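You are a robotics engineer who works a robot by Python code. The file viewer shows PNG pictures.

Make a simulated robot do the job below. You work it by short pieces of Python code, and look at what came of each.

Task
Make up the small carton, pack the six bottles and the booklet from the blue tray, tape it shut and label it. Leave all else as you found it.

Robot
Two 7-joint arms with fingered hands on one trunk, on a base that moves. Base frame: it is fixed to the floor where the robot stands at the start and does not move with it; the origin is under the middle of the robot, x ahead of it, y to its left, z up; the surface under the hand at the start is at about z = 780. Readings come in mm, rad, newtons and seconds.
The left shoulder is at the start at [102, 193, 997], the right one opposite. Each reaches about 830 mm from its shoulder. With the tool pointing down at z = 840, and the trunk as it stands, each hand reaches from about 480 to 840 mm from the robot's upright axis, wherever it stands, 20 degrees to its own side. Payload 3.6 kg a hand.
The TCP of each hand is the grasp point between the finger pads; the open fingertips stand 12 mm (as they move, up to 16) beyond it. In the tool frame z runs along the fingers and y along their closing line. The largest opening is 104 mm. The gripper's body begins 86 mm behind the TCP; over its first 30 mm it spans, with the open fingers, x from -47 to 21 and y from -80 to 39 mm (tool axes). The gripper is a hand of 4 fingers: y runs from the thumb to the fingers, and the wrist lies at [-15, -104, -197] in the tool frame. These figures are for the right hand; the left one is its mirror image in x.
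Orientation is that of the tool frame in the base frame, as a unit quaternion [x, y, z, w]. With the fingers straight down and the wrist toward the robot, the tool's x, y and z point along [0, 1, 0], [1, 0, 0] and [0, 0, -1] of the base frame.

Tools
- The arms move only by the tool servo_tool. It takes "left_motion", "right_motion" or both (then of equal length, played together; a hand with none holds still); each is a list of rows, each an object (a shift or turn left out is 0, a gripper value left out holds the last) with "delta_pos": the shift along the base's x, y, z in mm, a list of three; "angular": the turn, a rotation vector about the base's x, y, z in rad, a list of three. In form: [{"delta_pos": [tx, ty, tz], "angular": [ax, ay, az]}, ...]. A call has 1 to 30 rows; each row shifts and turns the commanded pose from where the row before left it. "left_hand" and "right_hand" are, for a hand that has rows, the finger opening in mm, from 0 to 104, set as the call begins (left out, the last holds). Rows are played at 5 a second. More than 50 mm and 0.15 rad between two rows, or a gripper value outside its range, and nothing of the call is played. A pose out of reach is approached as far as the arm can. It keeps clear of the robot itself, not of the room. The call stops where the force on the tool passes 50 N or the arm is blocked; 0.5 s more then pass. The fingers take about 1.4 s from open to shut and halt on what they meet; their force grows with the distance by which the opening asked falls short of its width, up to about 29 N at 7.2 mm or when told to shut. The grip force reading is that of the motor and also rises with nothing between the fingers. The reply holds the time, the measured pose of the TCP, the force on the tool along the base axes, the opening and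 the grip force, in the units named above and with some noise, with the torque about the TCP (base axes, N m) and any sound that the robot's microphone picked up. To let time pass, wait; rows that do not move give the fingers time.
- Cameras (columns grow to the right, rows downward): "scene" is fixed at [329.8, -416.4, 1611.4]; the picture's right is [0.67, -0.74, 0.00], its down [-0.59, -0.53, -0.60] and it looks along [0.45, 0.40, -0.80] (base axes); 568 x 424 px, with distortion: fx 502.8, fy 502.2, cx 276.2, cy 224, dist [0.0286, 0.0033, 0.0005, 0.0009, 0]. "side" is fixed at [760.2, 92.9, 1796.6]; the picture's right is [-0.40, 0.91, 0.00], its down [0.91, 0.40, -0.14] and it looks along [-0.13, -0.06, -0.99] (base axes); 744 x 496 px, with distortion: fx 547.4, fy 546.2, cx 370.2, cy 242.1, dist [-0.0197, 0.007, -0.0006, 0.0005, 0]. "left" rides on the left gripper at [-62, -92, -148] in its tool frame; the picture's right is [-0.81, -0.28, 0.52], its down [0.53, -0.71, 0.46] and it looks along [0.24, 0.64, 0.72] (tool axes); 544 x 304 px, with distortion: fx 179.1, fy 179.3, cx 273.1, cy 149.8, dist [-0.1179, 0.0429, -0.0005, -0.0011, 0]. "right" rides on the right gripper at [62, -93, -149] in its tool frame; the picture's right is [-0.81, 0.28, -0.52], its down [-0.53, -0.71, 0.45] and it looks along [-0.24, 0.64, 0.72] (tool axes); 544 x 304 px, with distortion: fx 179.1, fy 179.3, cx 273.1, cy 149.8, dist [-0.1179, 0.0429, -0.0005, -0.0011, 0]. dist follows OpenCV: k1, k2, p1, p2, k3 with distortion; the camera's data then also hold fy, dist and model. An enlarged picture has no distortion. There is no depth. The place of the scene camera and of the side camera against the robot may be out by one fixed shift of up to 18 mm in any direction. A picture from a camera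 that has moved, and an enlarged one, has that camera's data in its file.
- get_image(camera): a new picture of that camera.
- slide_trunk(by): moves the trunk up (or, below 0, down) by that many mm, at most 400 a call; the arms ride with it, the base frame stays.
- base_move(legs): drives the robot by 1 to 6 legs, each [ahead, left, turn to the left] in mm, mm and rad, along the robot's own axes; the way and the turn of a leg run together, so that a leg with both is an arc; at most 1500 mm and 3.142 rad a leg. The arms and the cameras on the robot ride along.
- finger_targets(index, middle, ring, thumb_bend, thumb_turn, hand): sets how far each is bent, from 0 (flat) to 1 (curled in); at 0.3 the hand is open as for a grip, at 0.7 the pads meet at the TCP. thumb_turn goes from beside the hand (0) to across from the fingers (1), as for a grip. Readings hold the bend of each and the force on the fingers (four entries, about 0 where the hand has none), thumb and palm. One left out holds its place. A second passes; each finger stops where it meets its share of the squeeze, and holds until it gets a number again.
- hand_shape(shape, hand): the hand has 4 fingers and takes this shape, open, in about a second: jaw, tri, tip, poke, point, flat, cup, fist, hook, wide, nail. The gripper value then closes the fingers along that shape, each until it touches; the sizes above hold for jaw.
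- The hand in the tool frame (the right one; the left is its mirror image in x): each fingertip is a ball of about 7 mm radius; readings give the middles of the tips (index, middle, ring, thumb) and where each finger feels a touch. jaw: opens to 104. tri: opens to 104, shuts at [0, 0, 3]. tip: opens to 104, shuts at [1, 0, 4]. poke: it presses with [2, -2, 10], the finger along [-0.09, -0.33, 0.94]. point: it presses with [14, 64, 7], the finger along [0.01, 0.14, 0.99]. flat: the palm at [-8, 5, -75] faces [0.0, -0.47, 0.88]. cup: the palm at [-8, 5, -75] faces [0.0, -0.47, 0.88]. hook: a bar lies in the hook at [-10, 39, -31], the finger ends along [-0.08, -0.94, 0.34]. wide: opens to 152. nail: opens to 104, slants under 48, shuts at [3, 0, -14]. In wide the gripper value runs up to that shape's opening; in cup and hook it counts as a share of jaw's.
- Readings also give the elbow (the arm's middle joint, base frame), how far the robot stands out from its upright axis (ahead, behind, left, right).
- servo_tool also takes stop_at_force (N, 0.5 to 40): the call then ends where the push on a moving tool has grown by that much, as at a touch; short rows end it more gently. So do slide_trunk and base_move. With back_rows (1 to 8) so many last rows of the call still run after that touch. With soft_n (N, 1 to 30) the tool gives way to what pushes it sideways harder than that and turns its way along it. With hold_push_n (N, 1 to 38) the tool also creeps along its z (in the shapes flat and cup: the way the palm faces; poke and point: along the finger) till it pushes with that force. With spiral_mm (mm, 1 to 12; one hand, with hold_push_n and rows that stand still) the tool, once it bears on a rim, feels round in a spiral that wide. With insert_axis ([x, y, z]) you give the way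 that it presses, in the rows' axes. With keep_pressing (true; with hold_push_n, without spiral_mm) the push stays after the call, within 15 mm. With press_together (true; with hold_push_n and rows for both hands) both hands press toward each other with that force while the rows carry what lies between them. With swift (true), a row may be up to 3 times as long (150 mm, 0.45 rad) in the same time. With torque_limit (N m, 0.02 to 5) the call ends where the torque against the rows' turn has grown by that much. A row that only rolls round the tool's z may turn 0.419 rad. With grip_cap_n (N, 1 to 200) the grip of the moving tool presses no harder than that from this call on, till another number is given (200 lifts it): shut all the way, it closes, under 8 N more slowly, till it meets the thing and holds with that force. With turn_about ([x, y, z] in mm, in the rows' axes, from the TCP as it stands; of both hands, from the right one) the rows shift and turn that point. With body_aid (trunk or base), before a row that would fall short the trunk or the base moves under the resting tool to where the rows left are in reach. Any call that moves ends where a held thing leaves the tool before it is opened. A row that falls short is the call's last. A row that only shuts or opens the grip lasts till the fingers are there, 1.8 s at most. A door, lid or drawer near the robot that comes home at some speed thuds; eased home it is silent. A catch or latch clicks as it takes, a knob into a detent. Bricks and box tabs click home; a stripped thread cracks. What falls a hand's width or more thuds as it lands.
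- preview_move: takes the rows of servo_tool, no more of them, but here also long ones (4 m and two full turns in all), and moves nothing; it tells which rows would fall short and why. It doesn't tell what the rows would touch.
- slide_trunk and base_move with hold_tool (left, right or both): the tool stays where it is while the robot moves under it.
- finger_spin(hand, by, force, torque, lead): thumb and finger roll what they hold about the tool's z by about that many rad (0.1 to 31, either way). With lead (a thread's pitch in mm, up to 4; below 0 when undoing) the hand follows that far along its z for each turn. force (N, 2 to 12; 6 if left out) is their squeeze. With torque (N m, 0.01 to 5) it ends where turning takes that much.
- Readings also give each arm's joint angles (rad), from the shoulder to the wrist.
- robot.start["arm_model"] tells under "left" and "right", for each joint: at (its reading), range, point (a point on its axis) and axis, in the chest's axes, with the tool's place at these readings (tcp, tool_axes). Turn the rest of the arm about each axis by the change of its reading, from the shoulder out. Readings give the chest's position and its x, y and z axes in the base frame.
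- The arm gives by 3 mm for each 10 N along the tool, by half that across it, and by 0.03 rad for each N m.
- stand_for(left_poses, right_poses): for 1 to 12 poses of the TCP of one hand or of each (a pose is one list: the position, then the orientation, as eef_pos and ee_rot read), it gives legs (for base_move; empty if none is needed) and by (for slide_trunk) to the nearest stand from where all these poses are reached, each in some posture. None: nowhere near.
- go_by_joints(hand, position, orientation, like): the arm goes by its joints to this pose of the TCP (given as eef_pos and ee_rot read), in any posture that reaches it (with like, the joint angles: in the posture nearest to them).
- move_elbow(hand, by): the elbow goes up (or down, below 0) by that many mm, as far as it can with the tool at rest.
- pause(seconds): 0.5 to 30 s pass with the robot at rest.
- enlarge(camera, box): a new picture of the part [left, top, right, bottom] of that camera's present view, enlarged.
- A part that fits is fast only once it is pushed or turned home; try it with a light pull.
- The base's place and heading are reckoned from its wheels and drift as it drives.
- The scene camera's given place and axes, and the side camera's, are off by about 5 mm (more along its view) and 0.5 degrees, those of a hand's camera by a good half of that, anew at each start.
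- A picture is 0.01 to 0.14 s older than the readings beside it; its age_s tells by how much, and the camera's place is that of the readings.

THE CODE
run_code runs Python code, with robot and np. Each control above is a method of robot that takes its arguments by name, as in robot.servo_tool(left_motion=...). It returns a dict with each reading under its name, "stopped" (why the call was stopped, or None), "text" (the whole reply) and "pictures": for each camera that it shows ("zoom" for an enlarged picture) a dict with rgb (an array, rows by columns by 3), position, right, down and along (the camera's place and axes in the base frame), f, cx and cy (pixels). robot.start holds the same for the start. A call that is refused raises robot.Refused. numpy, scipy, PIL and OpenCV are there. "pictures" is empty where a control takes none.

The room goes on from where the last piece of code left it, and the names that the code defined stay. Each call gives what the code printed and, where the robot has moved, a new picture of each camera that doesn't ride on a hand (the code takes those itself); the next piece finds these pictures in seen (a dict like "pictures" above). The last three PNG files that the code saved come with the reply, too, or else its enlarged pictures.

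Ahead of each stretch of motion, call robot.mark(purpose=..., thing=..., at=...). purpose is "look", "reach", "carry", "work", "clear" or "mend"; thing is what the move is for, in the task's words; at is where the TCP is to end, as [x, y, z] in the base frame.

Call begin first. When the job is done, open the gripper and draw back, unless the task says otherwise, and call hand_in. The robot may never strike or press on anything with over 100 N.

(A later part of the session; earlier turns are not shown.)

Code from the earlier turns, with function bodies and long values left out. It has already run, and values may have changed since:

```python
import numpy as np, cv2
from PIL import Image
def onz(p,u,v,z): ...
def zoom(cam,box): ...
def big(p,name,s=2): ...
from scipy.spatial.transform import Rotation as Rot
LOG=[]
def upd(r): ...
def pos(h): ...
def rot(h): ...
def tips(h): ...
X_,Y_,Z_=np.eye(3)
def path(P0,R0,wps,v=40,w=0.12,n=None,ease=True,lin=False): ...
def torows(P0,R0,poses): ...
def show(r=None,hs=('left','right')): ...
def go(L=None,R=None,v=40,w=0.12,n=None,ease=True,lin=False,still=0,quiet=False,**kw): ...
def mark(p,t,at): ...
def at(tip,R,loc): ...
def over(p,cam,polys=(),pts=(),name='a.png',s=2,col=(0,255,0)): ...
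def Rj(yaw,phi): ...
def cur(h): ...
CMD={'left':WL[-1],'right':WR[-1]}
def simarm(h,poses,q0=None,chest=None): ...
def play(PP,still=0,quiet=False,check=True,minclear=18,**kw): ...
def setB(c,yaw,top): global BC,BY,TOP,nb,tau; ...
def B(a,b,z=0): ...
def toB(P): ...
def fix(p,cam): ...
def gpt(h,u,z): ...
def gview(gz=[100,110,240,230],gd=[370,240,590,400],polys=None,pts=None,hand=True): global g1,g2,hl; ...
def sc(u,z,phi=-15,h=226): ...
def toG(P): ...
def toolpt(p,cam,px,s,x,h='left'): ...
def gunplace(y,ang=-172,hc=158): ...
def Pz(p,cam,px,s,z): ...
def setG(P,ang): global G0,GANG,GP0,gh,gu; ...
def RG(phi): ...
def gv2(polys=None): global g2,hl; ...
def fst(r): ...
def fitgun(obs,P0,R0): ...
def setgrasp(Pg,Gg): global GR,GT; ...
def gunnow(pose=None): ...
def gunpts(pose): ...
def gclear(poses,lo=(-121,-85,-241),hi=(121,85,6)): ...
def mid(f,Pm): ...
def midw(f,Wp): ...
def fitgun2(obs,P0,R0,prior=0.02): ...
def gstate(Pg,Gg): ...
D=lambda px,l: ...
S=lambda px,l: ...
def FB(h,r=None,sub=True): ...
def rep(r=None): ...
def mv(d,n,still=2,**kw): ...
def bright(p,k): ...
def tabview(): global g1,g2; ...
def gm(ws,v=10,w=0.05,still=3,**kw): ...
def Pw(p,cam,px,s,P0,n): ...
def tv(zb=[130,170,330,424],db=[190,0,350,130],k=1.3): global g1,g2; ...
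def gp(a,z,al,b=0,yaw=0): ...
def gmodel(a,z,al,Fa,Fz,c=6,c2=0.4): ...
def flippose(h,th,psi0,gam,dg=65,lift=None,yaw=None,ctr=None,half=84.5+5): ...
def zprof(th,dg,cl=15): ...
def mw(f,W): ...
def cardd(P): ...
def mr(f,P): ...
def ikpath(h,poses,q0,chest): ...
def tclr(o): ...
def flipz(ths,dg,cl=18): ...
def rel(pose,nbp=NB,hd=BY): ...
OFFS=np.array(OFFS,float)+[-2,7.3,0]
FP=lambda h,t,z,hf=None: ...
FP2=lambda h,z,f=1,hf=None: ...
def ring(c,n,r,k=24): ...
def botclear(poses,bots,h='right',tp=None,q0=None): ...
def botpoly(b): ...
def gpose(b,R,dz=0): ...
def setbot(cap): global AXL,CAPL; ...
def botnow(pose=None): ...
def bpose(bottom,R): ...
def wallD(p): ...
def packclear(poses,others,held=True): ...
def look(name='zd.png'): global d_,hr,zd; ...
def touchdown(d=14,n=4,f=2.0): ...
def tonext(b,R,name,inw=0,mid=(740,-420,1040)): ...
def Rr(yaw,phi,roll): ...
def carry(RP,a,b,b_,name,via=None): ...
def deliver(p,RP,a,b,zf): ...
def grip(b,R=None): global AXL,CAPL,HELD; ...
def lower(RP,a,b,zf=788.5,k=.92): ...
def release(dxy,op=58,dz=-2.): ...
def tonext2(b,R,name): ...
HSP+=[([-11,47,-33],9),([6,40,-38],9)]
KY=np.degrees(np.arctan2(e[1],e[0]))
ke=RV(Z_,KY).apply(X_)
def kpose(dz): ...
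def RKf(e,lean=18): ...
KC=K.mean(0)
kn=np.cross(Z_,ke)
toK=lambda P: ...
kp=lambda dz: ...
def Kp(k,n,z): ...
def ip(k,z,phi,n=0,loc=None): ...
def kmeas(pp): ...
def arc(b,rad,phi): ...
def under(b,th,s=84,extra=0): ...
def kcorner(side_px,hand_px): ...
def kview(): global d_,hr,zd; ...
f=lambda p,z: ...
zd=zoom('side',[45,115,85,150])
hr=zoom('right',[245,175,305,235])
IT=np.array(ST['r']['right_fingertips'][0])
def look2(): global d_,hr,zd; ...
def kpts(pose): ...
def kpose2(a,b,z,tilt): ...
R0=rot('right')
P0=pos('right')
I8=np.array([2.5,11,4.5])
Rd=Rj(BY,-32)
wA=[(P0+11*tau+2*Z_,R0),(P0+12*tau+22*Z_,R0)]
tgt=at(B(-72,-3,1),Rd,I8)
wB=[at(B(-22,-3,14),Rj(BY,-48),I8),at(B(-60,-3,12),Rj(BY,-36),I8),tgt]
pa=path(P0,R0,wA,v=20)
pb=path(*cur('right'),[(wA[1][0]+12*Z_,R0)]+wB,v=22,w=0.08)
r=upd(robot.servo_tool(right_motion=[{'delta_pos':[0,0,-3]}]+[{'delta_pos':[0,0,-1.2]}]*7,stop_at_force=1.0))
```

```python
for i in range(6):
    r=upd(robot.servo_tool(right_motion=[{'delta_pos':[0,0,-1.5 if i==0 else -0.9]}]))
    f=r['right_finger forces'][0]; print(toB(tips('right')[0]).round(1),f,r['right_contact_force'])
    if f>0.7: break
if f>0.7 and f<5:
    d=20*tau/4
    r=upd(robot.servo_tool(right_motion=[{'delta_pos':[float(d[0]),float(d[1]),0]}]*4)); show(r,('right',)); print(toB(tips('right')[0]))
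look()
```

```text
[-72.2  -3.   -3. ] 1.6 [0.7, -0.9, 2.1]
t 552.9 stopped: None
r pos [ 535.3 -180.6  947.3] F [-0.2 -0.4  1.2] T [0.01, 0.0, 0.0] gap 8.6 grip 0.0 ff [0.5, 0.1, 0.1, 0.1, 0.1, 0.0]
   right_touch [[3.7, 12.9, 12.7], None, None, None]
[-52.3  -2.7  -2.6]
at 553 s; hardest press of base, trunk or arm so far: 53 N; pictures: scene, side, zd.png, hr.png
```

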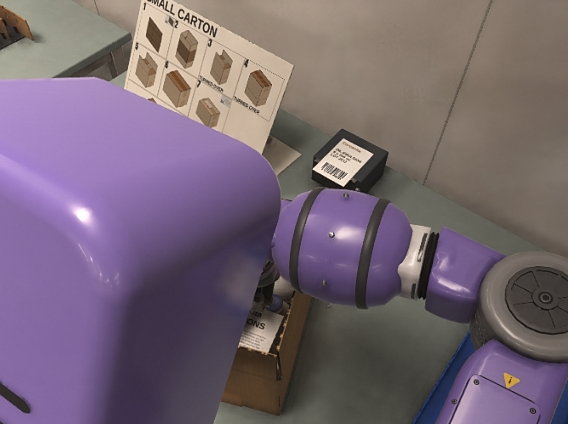

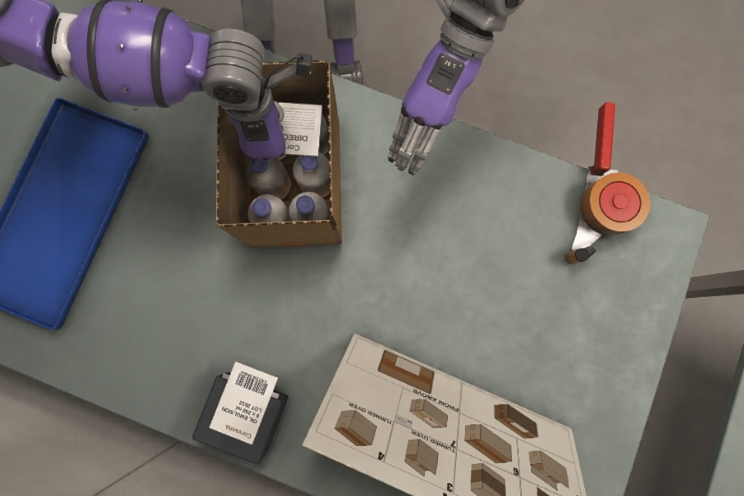

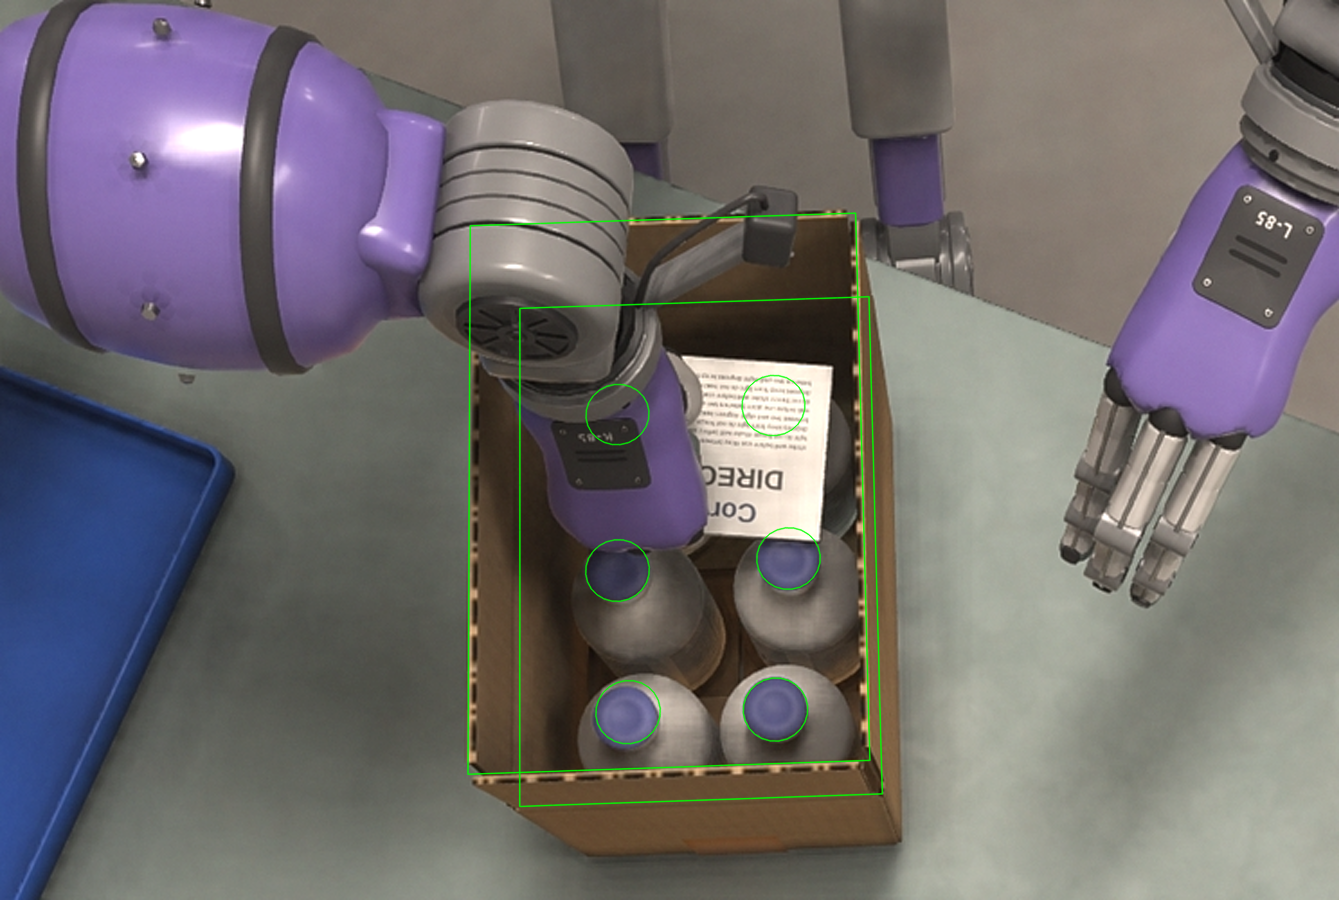

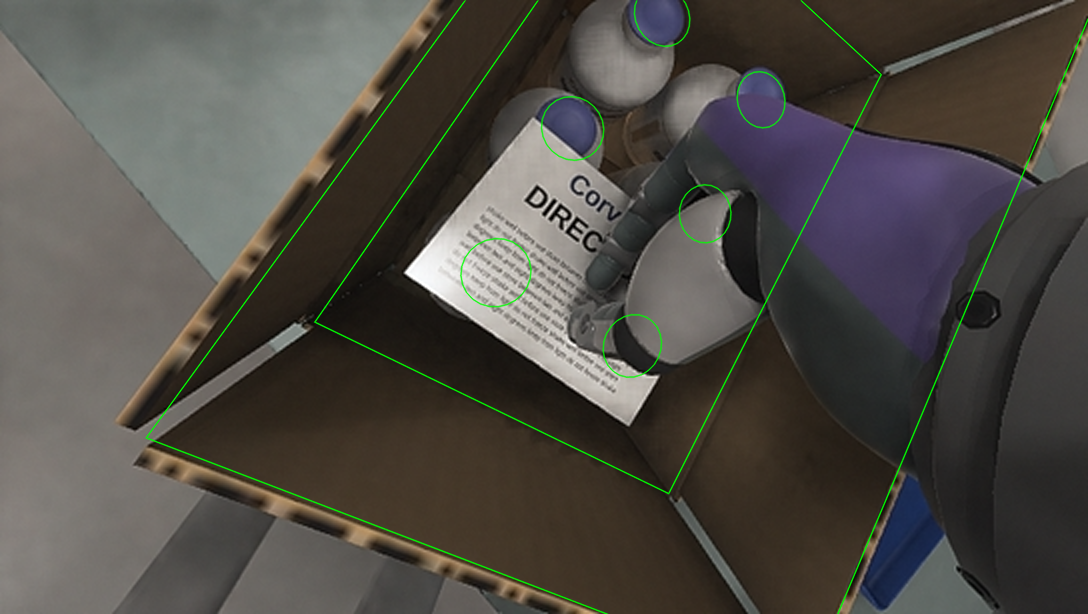

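```python
p0=robot.start['pictures']['side']; p1=robot.get_image(camera='side')['pictures']['side']
a=cv2.resize(p0['rgb'][70:400,0:200].astype(np.uint8),None,fx=3,fy=3,interpolation=cv2.INTER_CUBIC); b=cv2.resize(p1['rgb'][70:400,0:200].astype(np.uint8),None,fx=3,fy=3,interpolation=cv2.INTER_CUBIC)
Image.fromarray(np.hstack([a,b])).save('a.png')
print(OFFS, KC, KY, IT)
for px in [(135,157),(45,125),(42,358),(148,131),(58,98),(59,329)]:
    print(px,toK(onz(fix(p1,'side'),px[0],px[1],803)))
```

```text
[-3.7 12.   0. ] [ 744.2 -532.9  787.5] 2.7953639266377026 [ 0.5 28.8  3.9]
(135, 157) [-71.2  97.3 803. ]
(45, 125) [-66.8 -87.3 803. ]
(42, 358) [322.9  95.2 803. ]
(148, 131) [-125.6   99.2  803. ]
(58, 98) [-123.7  -87.6  803. ]
(59, 329) [265.9 101.6 803. ]
at 553 s; hardest press of base, trunk or arm so far: 53 N; pictures: a.png
```

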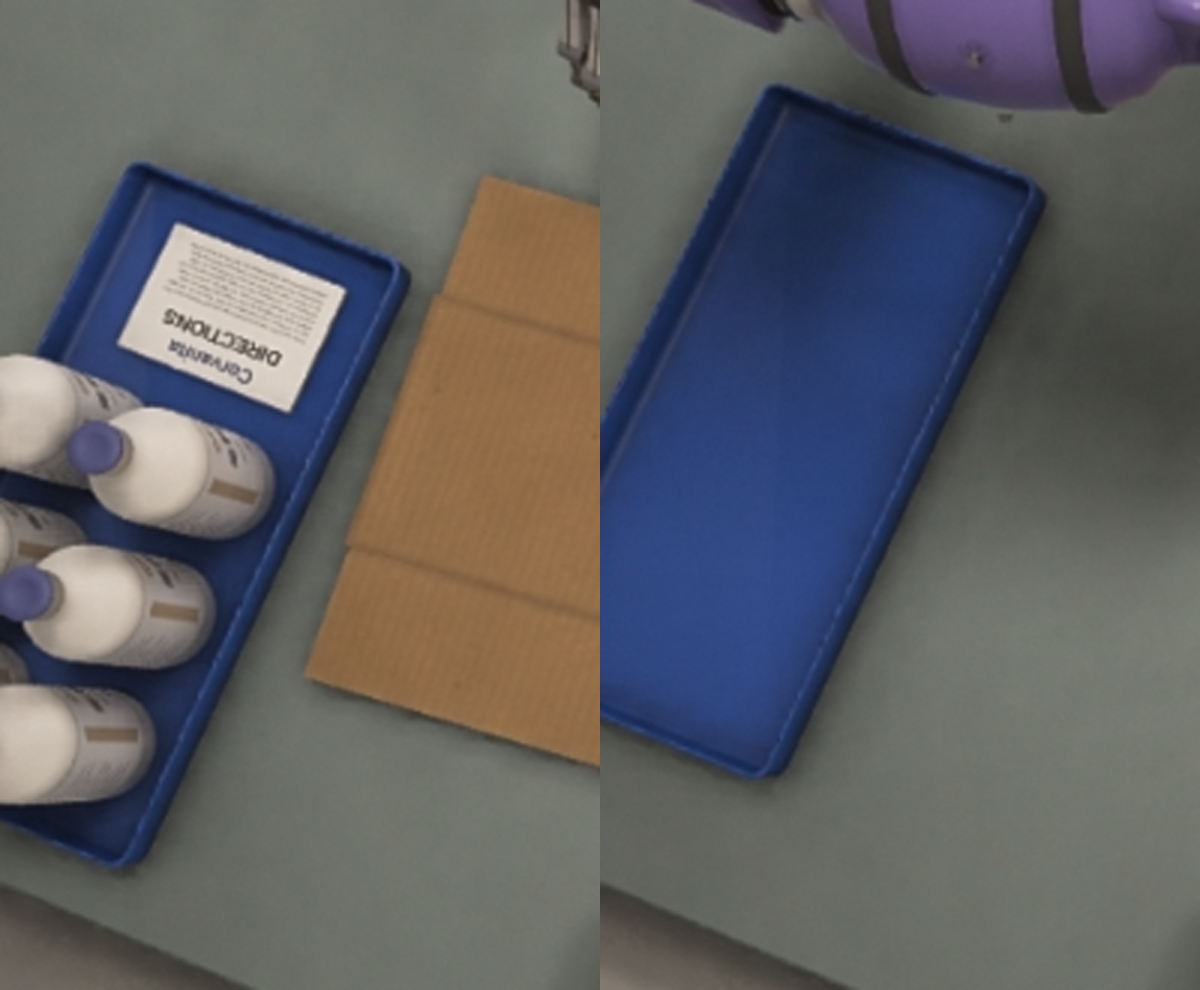

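```python
CMD.pop('right',None); P0,R0=pos('right'),rot('right')
TH=np.array([0.2,-46.9,3.1])
pre=at(Kp(-141,6,797.5),Rj(KY,0),TH)
W=[(P0+[4,2,45],R0),(P0+[14,0,108],Rj(BY,-30)),(np.array([610,-330,1050.]),Rj(15,-22)),(np.array([655,-500,930.]),Rj(KY+2,-14)),at(Kp(-141,6,835),Rj(KY,-4),TH),pre]
pa=path(P0,R0,W,v=45)
sh=np.array([324,-502,1146.])
print(len(pa))
o=simarm('right',pa)
for (P,R),(q,pts,e) in zip(pa,o): print(P.round(0),'wd',min(round(wallD(P+R.apply(np.array(p,float)))-r) for p,r in HSP),'wr',round(np.linalg.norm(P+R.apply([-15,-104,-197])-sh)),'el',pts[3].round(0),round(e,1))
print(robot.preview_move(right_motion=torows(P0,R0,pa))['text'])
```

```text
16
[ 537. -179.  970.] wd 27 wr 397 el [ 626. -466. 1222.] 0.0
[ 541. -179. 1012.] wd 31 wr 405 el [ 621. -470. 1243.] 0.0
[ 548. -180. 1054.] wd 37 wr 414 el [ 615. -474. 1263.] 0.0
[ 567. -212. 1055.] wd 9 wr 393 el [ 615. -511. 1264.] 0.0
[ 583. -251. 1053.] wd 3 wr 370 el [ 613. -554. 1260.] 0.0
[ 597. -290. 1052.] wd 39 wr 350 el [ 605. -597. 1252.] 0.0
[ 610. -330. 1050.] wd 81 wr 333 el [ 591. -638. 1241.] 0.0
[ 622. -369. 1041.] wd 118 wr 317 el [ 574. -676. 1225.] 0.0
[ 634. -405. 1022.] wd 153 wr 304 el [ 553. -709. 1205.] 0.0
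[ 643. -438.  999.] wd 172 wr 294 el [ 529. -736. 1184.] 0.0
[ 651. -469.  970.] wd 174 wr 287 el [ 503. -758. 1165.] 0.0
[ 655. -495.  938.] wd 177 wr 281 el [ 478. -775. 1150.] 0.0
[ 654. -515.  901.] wd 178 wr 269 el [ 451. -788. 1139.] 0.1
[ 651. -528.  861.] wd 183 wr 263 el [ 434. -795. 1134.] 0.0
[ 650. -532.  820.] wd 181 wr 267 el [ 439. -793. 1133.] 0.2
[ 650. -532.  801.] wd 179 wr 272 el [ 448. -789. 1132.] 0.0
every row is in reach
right fingertips at the last pose, as now bent (base frame): [[662.0, -530.0, 796.0], [648.0, -541.0, 847.0], [645.0, -557.0, 855.0], [639.0, -532.0, 797.0]]
at 553 s; hardest press of base, trunk or arm so far: 53 N; pictures: scene, side
```

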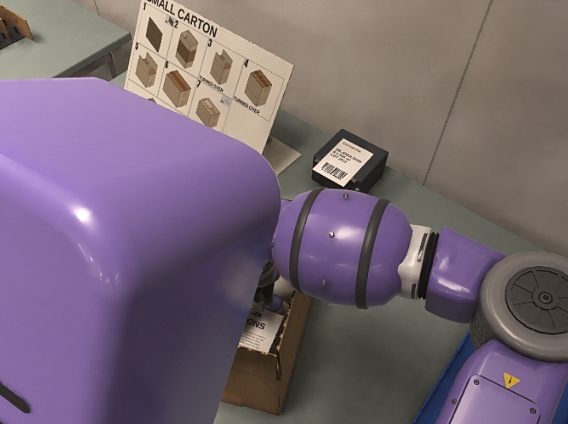

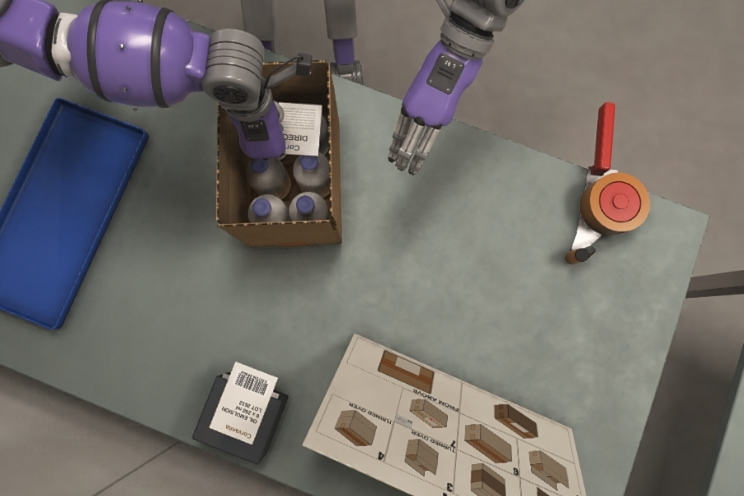

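```python
mark('mend','blue tray',pre[0])
r=go(R=[(P0+[4,2,45],R0),(P0+[12,0,118],Rj(BY,-30))],v=48,quiet=True)
W=[(np.array([575,-240,1080.]),Rj(22,-27)),(np.array([612,-340,1065.]),Rj(15,-22)),(np.array([655,-500,930.]),Rj(KY+2,-14)),at(Kp(-142,6,835),Rj(KY,-4),TH),at(Kp(-142,6,806),Rj(KY,0),TH)]
r=go(R=W,v=45,right_hand=79)
print([toK(t) for t in tips('right')])
zd=zoom('side',[20,40,200,200]); over(zd,'side',[],pts=list(tips('right')),name='zd.png',s=1.5)
zs=zoom('scene',[380,230,568,424]); over(zs,'scene',[],pts=list(tips('right')),name='zs.png',s=1.5)
hr=zoom('right',[130,70,370,304]); over(hr,'right',[[Kp(-126,-87,803),Kp(-126,99,803)]],name='hr.png',s=2)
```

```text
t 557.7 stopped: None
r pos [ 651.8 -527.9  813. ] F [-0.1  0.7  0.4] T [-0.01, -0.05, -0.03] gap 80.7 grip 0.1 ff [0.1, 0.1, 0.0, 0.1, 0.0, 0.0]
   right off by [2.9 3.8 3.9] 0.1 deg
[array([-46.4,   9.5, 808.5]), array([-94.4,  -0. , 860.5]), array([-99.7, -15.2, 868.1]), array([-140.1,    9.4,  809.7])]
at 558 s; hardest press of base, trunk or arm so far: 53 N; pictures: scene, side, zd.png, zs.png, hr.png
```

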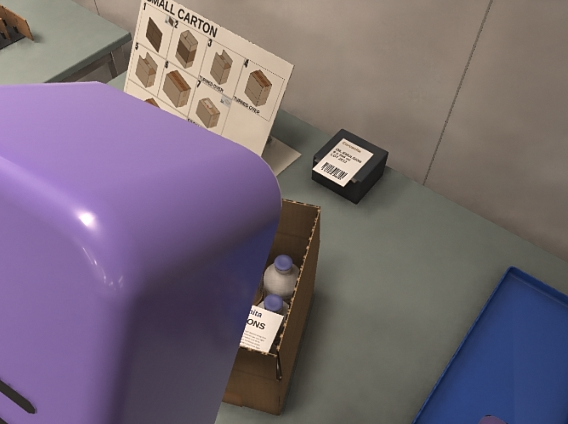

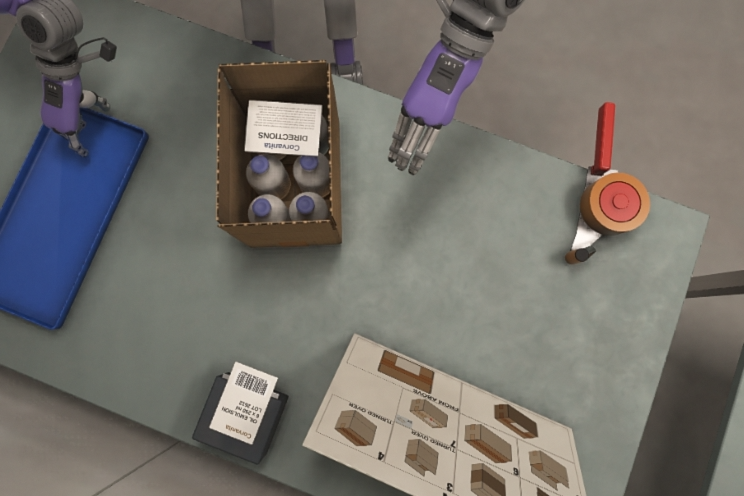

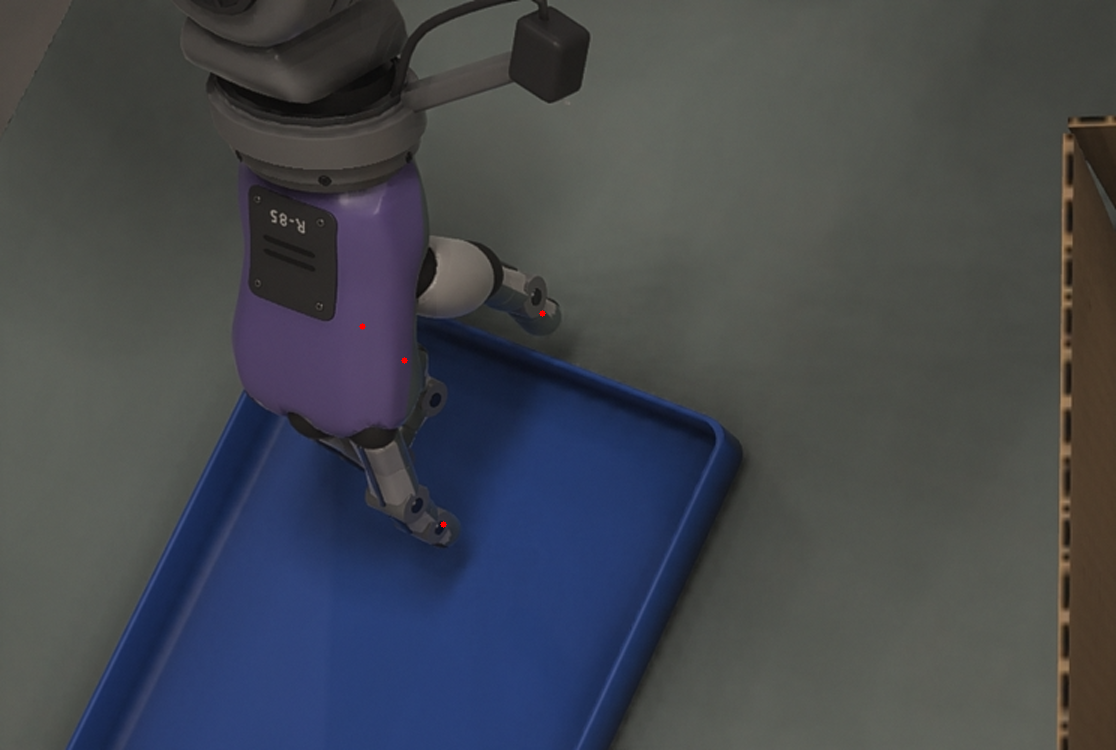

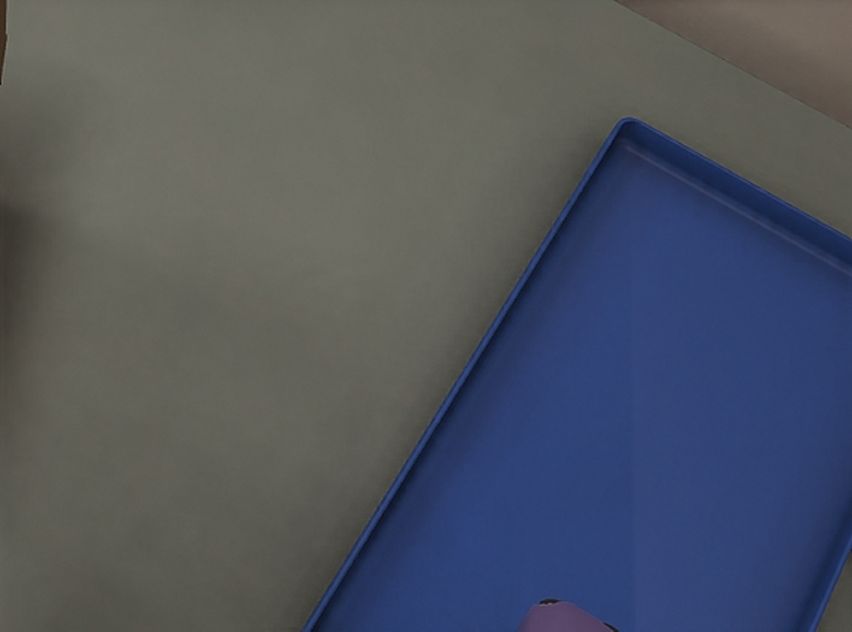

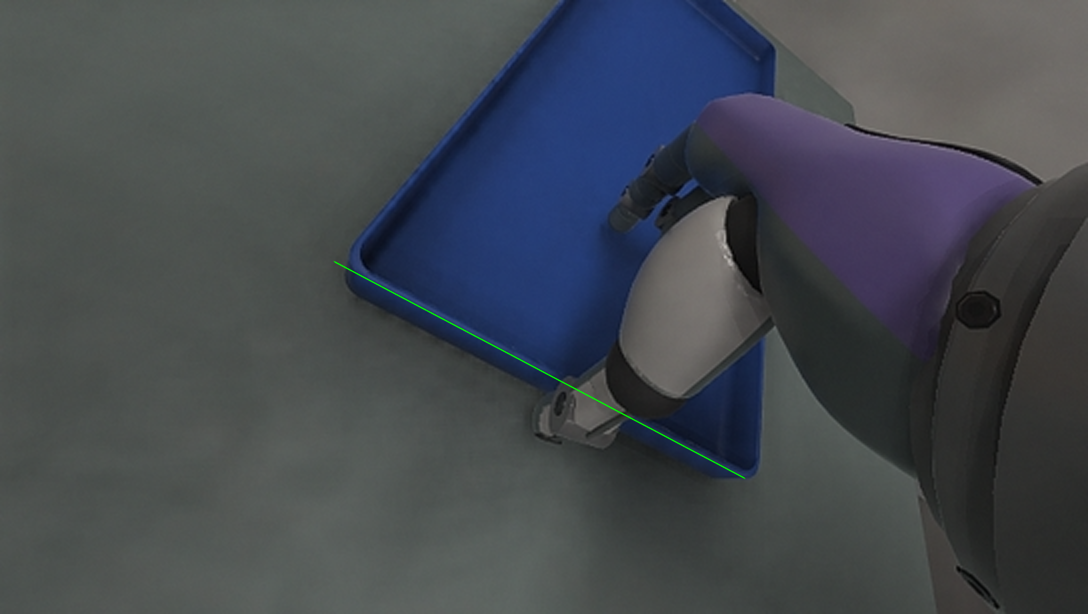

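```python
CMD.pop('right',None)
t0=toK(tips('right')[3]); P0,R0=pos('right'),rot('right')
d1=(-139-t0[0])*ke+(8-t0[1])*kn+(799.5-t0[2])*Z_
mark('mend','blue tray',P0+d1+60*ke)
r=go(R=[(P0+d1,R0),(P0+d1+12*ke,R0),(P0+d1+60*ke,R0)],v=14,lin=True)
print([toK(t) for t in tips('right')])
p1=robot.get_image(camera='side')['pictures']['side']
a=cv2.resize(p0['rgb'][70:400,0:200].astype(np.uint8),None,fx=3,fy=3,interpolation=cv2.INTER_CUBIC); b=cv2.resize(p1['rgb'][70:400,0:200].astype(np.uint8),None,fx=3,fy=3,interpolation=cv2.INTER_CUBIC)
Image.fromarray(np.hstack([a,b])).save('a.png')
```

```text
t 559.6 stopped: None
r pos [ 712.1 -528.   801.3] F [-0.5  0.7  1.1] T [-0.02, 0.01, -0.01] gap 77.6 grip 0.1 ff [0.0, 0.0, 0.0, 0.0, 0.9, 0.0]
   right_touch [None, None, None, [0.2, -40.2, 2.2]]
[array([ 13.9,   6.6, 796.9]), array([-34.3,  -3.3, 848.7]), array([-39.6, -18.6, 856.2]), array([-79.1,   6.2, 798. ])]
at 560 s; hardest press of base, trunk or arm so far: 53 N; pictures: scene, side, a.png
```

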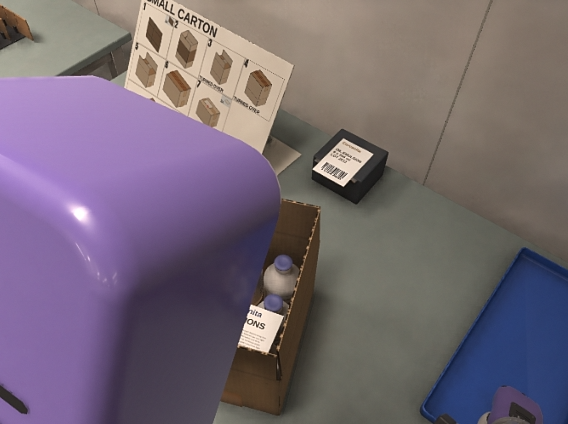

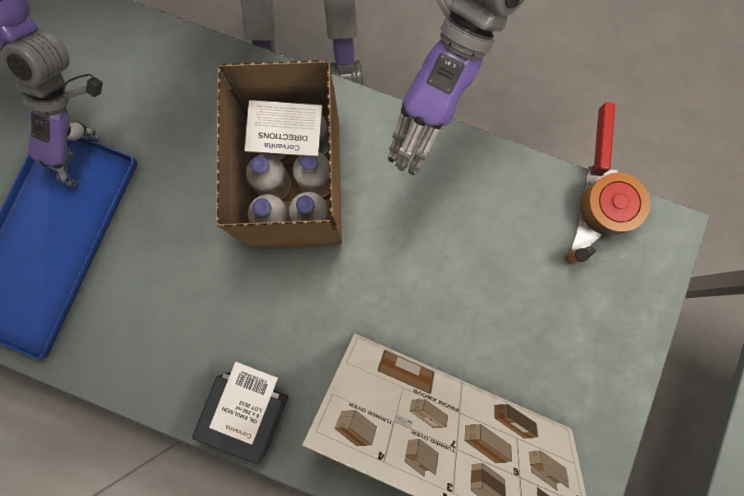

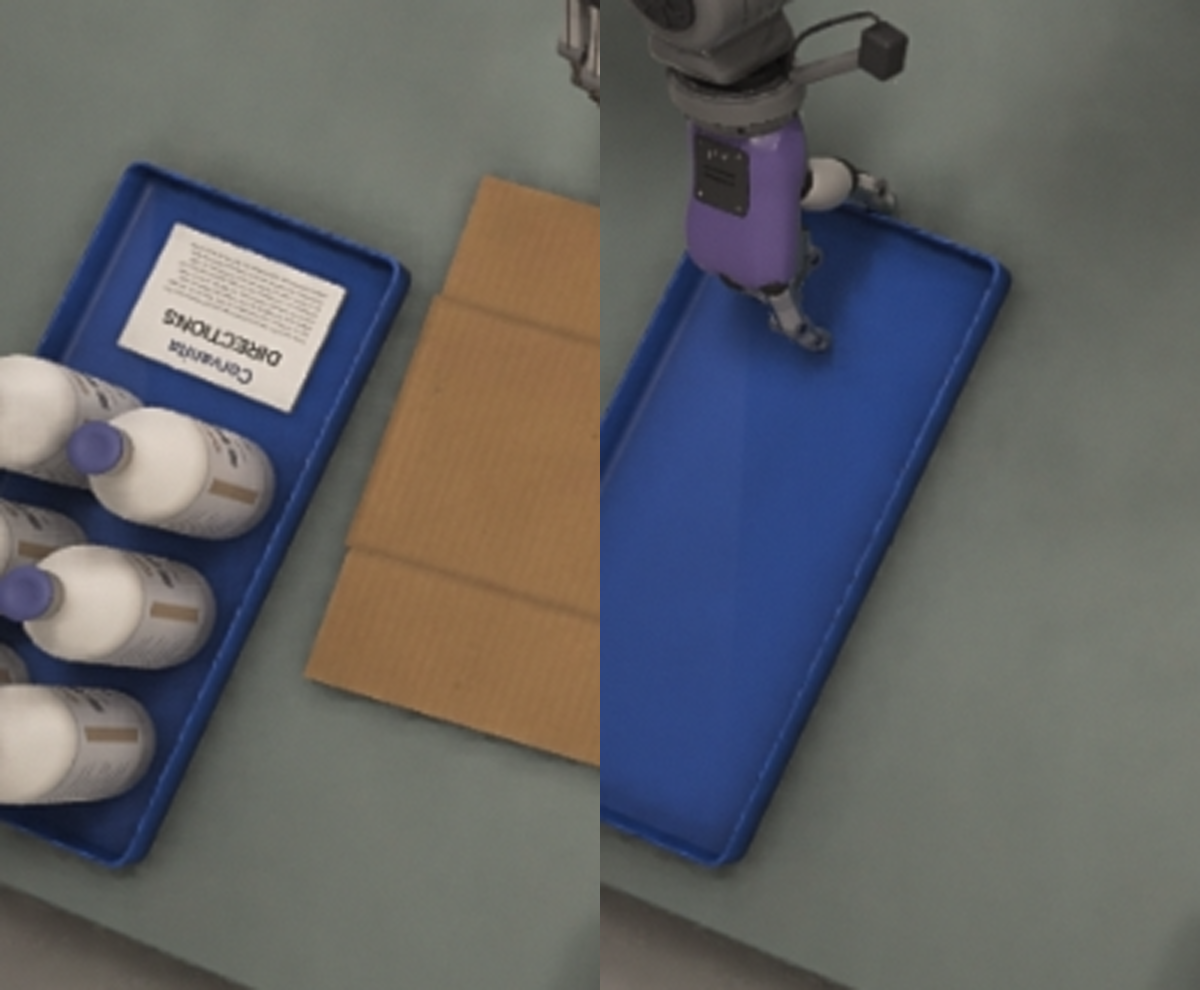

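```python
print(len(LOG))
for i,L in enumerate(LOG):
    if 95<L['t']<330:
        b=L['robot x, y, heading']
        print(i,L['t'],L['left_shape'][:4],np.round(L['left_eef_pos']).astype(int),round(L['left_finger_gap']),np.round(L['left_contact_force']).astype(int),'|',L['right_shape'][:4],np.round(L['right_eef_pos']).astype(int),round(L['right_finger_gap']),np.round(L['right_contact_force']).astype(int),'|',round(b[0]),round(b[1]),round(L['chest position'][2]))
```

```text
206
31 97.4 jaw [ 581 -268 1014] 96 [ 0  2 -1] | flat [ 454 -135  747] 96 [ 2 -4 19] | -57 2 1009
32 102.7 jaw [ 545 -331  956] 97 [13 10 37] | flat [ 453 -134  748] 0 [ 3 -4 20] | -57 2 1009
33 107.0 jaw [ 675 -116 1030] 104 [ 1 -1  1] | flat [ 453 -135  745] 0 [ 0 -4 18] | -57 2 1009
34 110.4 jaw [ 706 -127  903] 104 [0 0 0] | flat [ 279 -280  896] 0 [-1  0  0] | -57 2 1009
35 111.3 jaw [ 706 -127  903] 104 [ 1 -1  0] | jaw [ 279 -280  896] 97 [0 0 0] | -57 2 1009
36 114.9 jaw [ 688 -118  903] 104 [1 0 0] | jaw [ 542 -323  900] 101 [ 0 -1  0] | -57 2 1008
37 116.2 jaw [ 687 -117  904] 104 [0 1 0] | jaw [ 540 -323  900] 101 [0 0 0] | -57 2 1008
38 117.8 jaw [ 687 -118  904] 104 [ 0  0 -2] | jaw [ 541 -323  901] 101 [ 0 -1  0] | -57 2 1008
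39 120.4 jaw [ 677 -135  934] 102 [0 0 0] | jaw [ 554 -298  915] 101 [ 0  0 -1] | -57 2 1008
40 122.2 jaw [ 677 -134  934] 104 [ 0  1 -1] | jaw [ 555 -298  915] 101 [-1  0  0] | -57 2 1084
41 124.0 jaw [ 673 -141  921] 97 [ 7 10  0] | jaw [ 561 -293  920] 102 [ -8 -10   0] | -57 2 1084
42 132.6 jaw [ 429 -104  964] 90 [-2 19 -1] | jaw [ 451 -297  968] 90 [  3 -20   0] | -57 2 1084
43 139.5 jaw [595 -66 964] 90 [-2 20  0] | jaw [ 618 -259  966] 90 [  2 -20  -1] | 109 38 1083
44 142.2 jaw [593 -63 948] 92 [-1  7  0] | jaw [ 616 -265  953] 92 [ 1 -8  0] | 109 38 1084
45 147.4 jaw [591 -35 955] 104 [0 0 0] | jaw [ 596 -293  953] 96 [0 0 0] | 109 38 1084
46 154.5 jaw [ 767  -86 1129] 104 [1 0 0] | jaw [ 493 -200 1142] 96 [-1  1  0] | 109 38 1084
47 156.4 jaw [ 767  -86 1128] 104 [0 0 0] | jaw [ 492 -201 1142] 96 [0 1 0] | 109 38 1156
48 158.7 jaw [ 766  -87 1129] 104 [ 0  1 -1] | jaw [ 492 -201 1143] 96 [0 0 0] | 121 83 1156
49 163.4 jaw [ 700  -99 1064] 104 [4 1 2] | jaw [ 571 -188 1081] 95 [-6 -2  6] | 121 83 1158
50 170.7 jaw [ 687  -92 1047] 94 [2 2 5] | jaw [ 576 -195 1063] 92 [ 0  0 12] | 121 83 1158
51 176.2 jaw [ 685  -90 1029] 93 [2 0 3] | jaw [ 582 -200 1039] 90 [-1  1  4] | 121 83 1160
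52 185.7 jaw [ 694  -92 1048] 104 [0 0 0] | jaw [ 599 -185 1027] 92 [-2  0  5] | 121 83 1160
53 189.7 jaw [ 514  -19 1078] 104 [0 1 0] | jaw [ 599 -183 1026] 91 [-1  0  6] | 121 83 1158
54 192.1 jaw [ 536  -70 1064] 104 [-2  4  3] | jaw [ 600 -185 1027] 91 [ 1 -3  5] | 121 83 1158
55 198.0 jaw [ 541  -37 1089] 104 [0 0 0] | jaw [ 601 -182 1027] 90 [0 1 5] | 121 83 1158
56 199.0 flat [ 541  -37 1089] 0 [ 0 -1  0] | jaw [ 601 -182 1027] 90 [-1  2  5] | 121 83 1158
57 203.1 flat [ 548  -51 1044] 96 [0 0 2] | jaw [ 601 -182 1027] 91 [-1  1  5] | 121 83 1154
58 207.4 flat [ 551  -57 1040] 0 [ 0  0 10] | jaw [ 599 -183 1030] 91 [0 0 4] | 121 83 1154
59 212.1 flat [ 563  -94 1025] 96 [0 0 8] | jaw [ 598 -183 1029] 91 [-1  0  4] | 121 83 1154
60 217.2 flat [ 533 -104 1023] 96 [3 0 6] | jaw [ 600 -184 1028] 91 [-1  0  5] | 121 83 1154
61 221.0 flat [ 532 -102 1024] 96 [0 0 5] | jaw [ 602 -184 1028] 90 [-1 -1  5] | 123 -45 1157
62 224.5 flat [ 532 -103 1025] 0 [0 1 5] | jaw [ 620 -213 1132] 101 [1 0 1] | 123 -45 1157
63 225.4 flat [ 532 -104 1024] 96 [-1  2  3] | flat [ 620 -213 1132] 0 [0 0 0] | 123 -45 1156
64 227.3 flat [ 532 -104 1027] 0 [-1 -1  5] | flat [ 679 -289 1051] 0 [1 0 0] | 123 -45 1158
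65 230.1 flat [ 531 -103 1026] 0 [0 1 4] | flat [ 667 -257 1039] 0 [ 1 -2 17] | 123 -45 1158
66 232.6 flat [ 540 -124 1010] 96 [ 1 -4 10] | flat [ 645 -198 1014] 0 [1 2 7] | 123 -45 1157
67 235.3 flat [ 545 -134  968] 0 [ 4  2 16] | flat [ 641 -190  968] 0 [-1 -2 15] | 123 -45 1158
68 237.7 flat [ 540 -122  994] 96 [ 1 -2  1] | flat [ 642 -194  968] 0 [ 0 -1 13] | 123 -45 1157
69 241.2 flat [701 182 884] 96 [0 0 0] | flat [ 642 -192  969] 96 [ 1  0 14] | 123 -45 1157
70 242.1 hook [701 182 884] 40 [ 0  0 -1] | flat [ 642 -192  968] 96 [ 0 -1 14] | 123 -45 1157
71 243.4 fing [701 182 884] 73 [ 0 -1  0] | flat [ 642 -192  968] 0 [ 0 -1 15] | 123 -45 1157
72 243.9 fing [701 182 884] 68 [1 0 0] | flat [ 642 -192  969] 0 [ 1 -1 15] | 123 -45 1157
73 246.0 fing [728 182 850] 61 [0 0 0] | flat [ 642 -192  968] 0 [ 1 -1 14] | 123 -45 1157
74 246.9 jaw [728 182 850] 98 [0 0 0] | flat [ 642 -192  969] 96 [ 1 -2 15] | 123 -45 1157
75 249.5 jaw [707 219 804] 58 [0 0 0] | flat [ 642 -192  969] 96 [ 0 -1 13] | 123 -45 1155
76 252.4 jaw [707 218 804] 14 [0 1 0] | flat [ 643 -192  969] 0 [ 2 -2 15] | 123 -45 1155
77 254.3 jaw [708 219 821] 14 [ 1  1 -4] | flat [ 642 -193  968] 0 [ 0 -2 14] | 123 -45 1155
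78 258.6 jaw [301 355 812] 13 [-1  0 -2] | flat [ 642 -192  968] 0 [ 1 -1 15] | 123 -45 1155
79 260.3 jaw [308 354 804] 12 [0 0 2] | flat [ 643 -192  968] 0 [ 1 -2 14] | 123 -45 1155
80 266.9 jaw [308 354 805] 98 [1 0 0] | flat [ 642 -193  969] 96 [ 1  0 15] | 123 -45 1155
81 270.9 jaw [273 366 760] 98 [-1  0  0] | flat [ 643 -194  968] 0 [ 0 -2 15] | 123 -45 1155
82 272.9 fing [273 366 760] 48 [-1  0 -1] | flat [ 641 -192  971] 0 [ 1  0 14] | 123 -45 1155
83 273.7 fing [273 366 760] 30 [1 0 0] | flat [ 643 -192  969] 96 [ 1 -1 14] | 123 -45 1155
84 274.4 fing [272 367 760] 28 [-1  0 -1] | flat [ 643 -192  969] 0 [ 1 -1 13] | 123 -45 1155
85 275.1 fing [274 367 759] 28 [ 0  1 -1] | flat [ 643 -192  969] 96 [ 1 -2 14] | 123 -45 1155
86 277.2 fing [272 368 760] 40 [1 0 0] | flat [ 643 -192  969] 96 [ 0 -2 14] | 123 -45 1155
87 277.9 fing [272 368 760] 39 [1 1 0] | flat [ 643 -192  969] 96 [ 0  0 14] | 123 -45 1155
88 278.6 fing [272 368 760] 39 [ 1  0 -1] | flat [ 643 -193  969] 0 [ 0 -1 14] | 123 -45 1155
89 279.9 fing [272 367 760] 9 [0 0 0] | flat [ 643 -192  969] 0 [ 1  0 15] | 123 -45 1155
90 280.7 fing [272 367 760] 8 [0 1 0] | flat [ 643 -192  969] 96 [ 1 -1 14] | 123 -45 1155
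91 283.0 fing [274 365 809] 8 [-1  1 -3] | flat [ 643 -192  969] 0 [-1 -1 14] | 123 -45 1156
92 288.4 fing [ 478 -256 1273] 15 [ 0  0 -3] | flat [ 643 -193  969] 0 [ 0  0 15] | 123 -45 1155
93 290.7 fing [ 471 -272 1213] 15 [ 0  0 -5] | flat [ 643 -193  969] 96 [ 1  0 15] | 123 -45 1156
94 292.8 fing [ 482 -266 1212] 16 [-2 -1 -4] | flat [ 643 -193  969] 0 [ 0 -2 16] | 123 -45 1156
95 293.4 fing [ 482 -266 1212] 16 [-2 -1 -5] | flat [ 642 -192  970] 0 [ 1 -1 16] | 123 -45 1156
96 294.9 fing [ 486 -265 1212] 16 [-3 -2 -3] | flat [ 643 -193  968] 96 [ 0 -1 14] | 123 -45 1156
97 296.8 fing [ 487 -265 1230] 16 [-3 -2 -3] | flat [ 643 -193  969] 0 [ 1 -1 13] | 123 -45 1156
98 299.3 fing [ 488 -267 1265] 16 [-3 -2 -4] | flat [ 642 -192  969] 96 [ 0  0 15] | 123 -45 1157
99 301.0 fing [ 489 -267 1213] 16 [-4 -1 -2] | flat [ 642 -192  969] 96 [ 1  0 14] | 123 -45 1155
100 302.9 fing [ 496 -266 1212] 16 [-6 -2 -2] | flat [ 642 -192  969] 0 [ 2  0 14] | 123 -45 1155
101 305.3 fing [ 438 -290 1198] 16 [-3 -3 -4] | flat [ 643 -192  968] 0 [ 2  1 15] | 123 -45 1156
102 307.4 fing [ 451 -284 1222] 15 [-4 -2 -5] | flat [ 643 -192  968] 96 [ 2  1 15] | 123 -45 1157
103 309.7 fing [ 467 -277 1257] 15 [-4 -1 -4] | flat [ 643 -192  968] 0 [ 2  0 13] | 123 -45 1156
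104 313.0 fing [ 508 -258 1276] 15 [-5 -1  1] | flat [ 642 -192  968] 0 [ 2  0 15] | 123 -45 1156
105 315.7 fing [ 560 -234 1281] 15 [-1 -1  6] | flat [ 642 -192  968] 96 [ 2 -1 14] | 123 -45 1157
106 317.8 fing [ 611 -216 1279] 15 [-2  0  3] | flat [ 642 -193  970] 0 [ 1  0 15] | 123 -45 1155
107 320.7 fing [ 611 -216 1280] 16 [-1 -1  4] | flat [ 656 -260  966] 96 [ 0  0 12] | 123 -45 1155
108 324.2 fing [ 753 -151 1276] 16 [0 0 3] | flat [ 657 -260  968] 96 [ 1  0 13] | 123 -45 1156
109 328.7 fing [ 758 -160 1275] 16 [-1  0  2] | flat [ 656 -260  970] 96 [ 0  0 14] | 123 -45 1154
at 560 s; hardest press of base, trunk or arm so far: 53 N; pictures: none, as the robot has not moved
```

```python
for n in ['FT','FD','FN','CPR','GT','GR','GORIG','HD','pw','JT','GP0','gh','gu','G0','PIN','dst']:
    v=globals().get(n); print(n,v if not isinstance(v,Rot) else v.as_rotvec(degrees=True))
```

```text
FT {'left': array([ 10.8, 104.5, -18. ]), 'right': array([-10.4, 104. , -18. ])}
FD [0.  0.9 0.5]
FN [ 0.  -0.5  0.9]
CPR [-10.4  68.7 -28.3]
GT [241.3  33.3 -70.2]
GR [ -2.4  38.9 174.2]
GORIG [707.2 426.1 811.5]
HD (165, 291, 25, 47, -15, 17)
pw (array([272.4, 366.2, 758.2]), Rotation.from_matrix(array([[ 0.9,  0.3, -0.1],
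                            [ 0.3, -0.9,  0.3],
                            [ 0. , -0.3, -0.9]])))
JT {'right': array([[  6. ,  58.4,   2.5],
       [-11. ,  58.8,   4. ],
       [-28. ,  59.5,   0. ],
       [  0.5, -59. ,   2. ]]), 'left': array([[ -6.2,  58.4,   1.9],
       [ 11.2,  58.9,   3.3],
       [ 27.3,  60.1,  -0.4],
       [  0.7, -59. ,   2. ]])}
GP0 [506.5 384.8 811.5]
gh [-0.9 -0.3  0. ]
gu [-0.3  0.9  0. ]
G0 [  28.7 -177.7   -0. ]
PIN (array([706.9, 218.4, 803.8]), Rotation.from_matrix(array([[-0.2,  1. , -0.1],
                            [ 1. ,  0.2, -0. ],
                            [ 0. , -0.1, -1. ]])))
dst (array([299.4, 355.2, 803.8]), Rotation.from_matrix(array([[ 1. ,  0.2, -0. ],
                            [ 0.2, -1. ,  0.1],
                            [ 0. , -0.1, -1. ]])))
at 560 s; hardest press of base, trunk or arm so far: 53 N; pictures: none, as the robot has not moved
```

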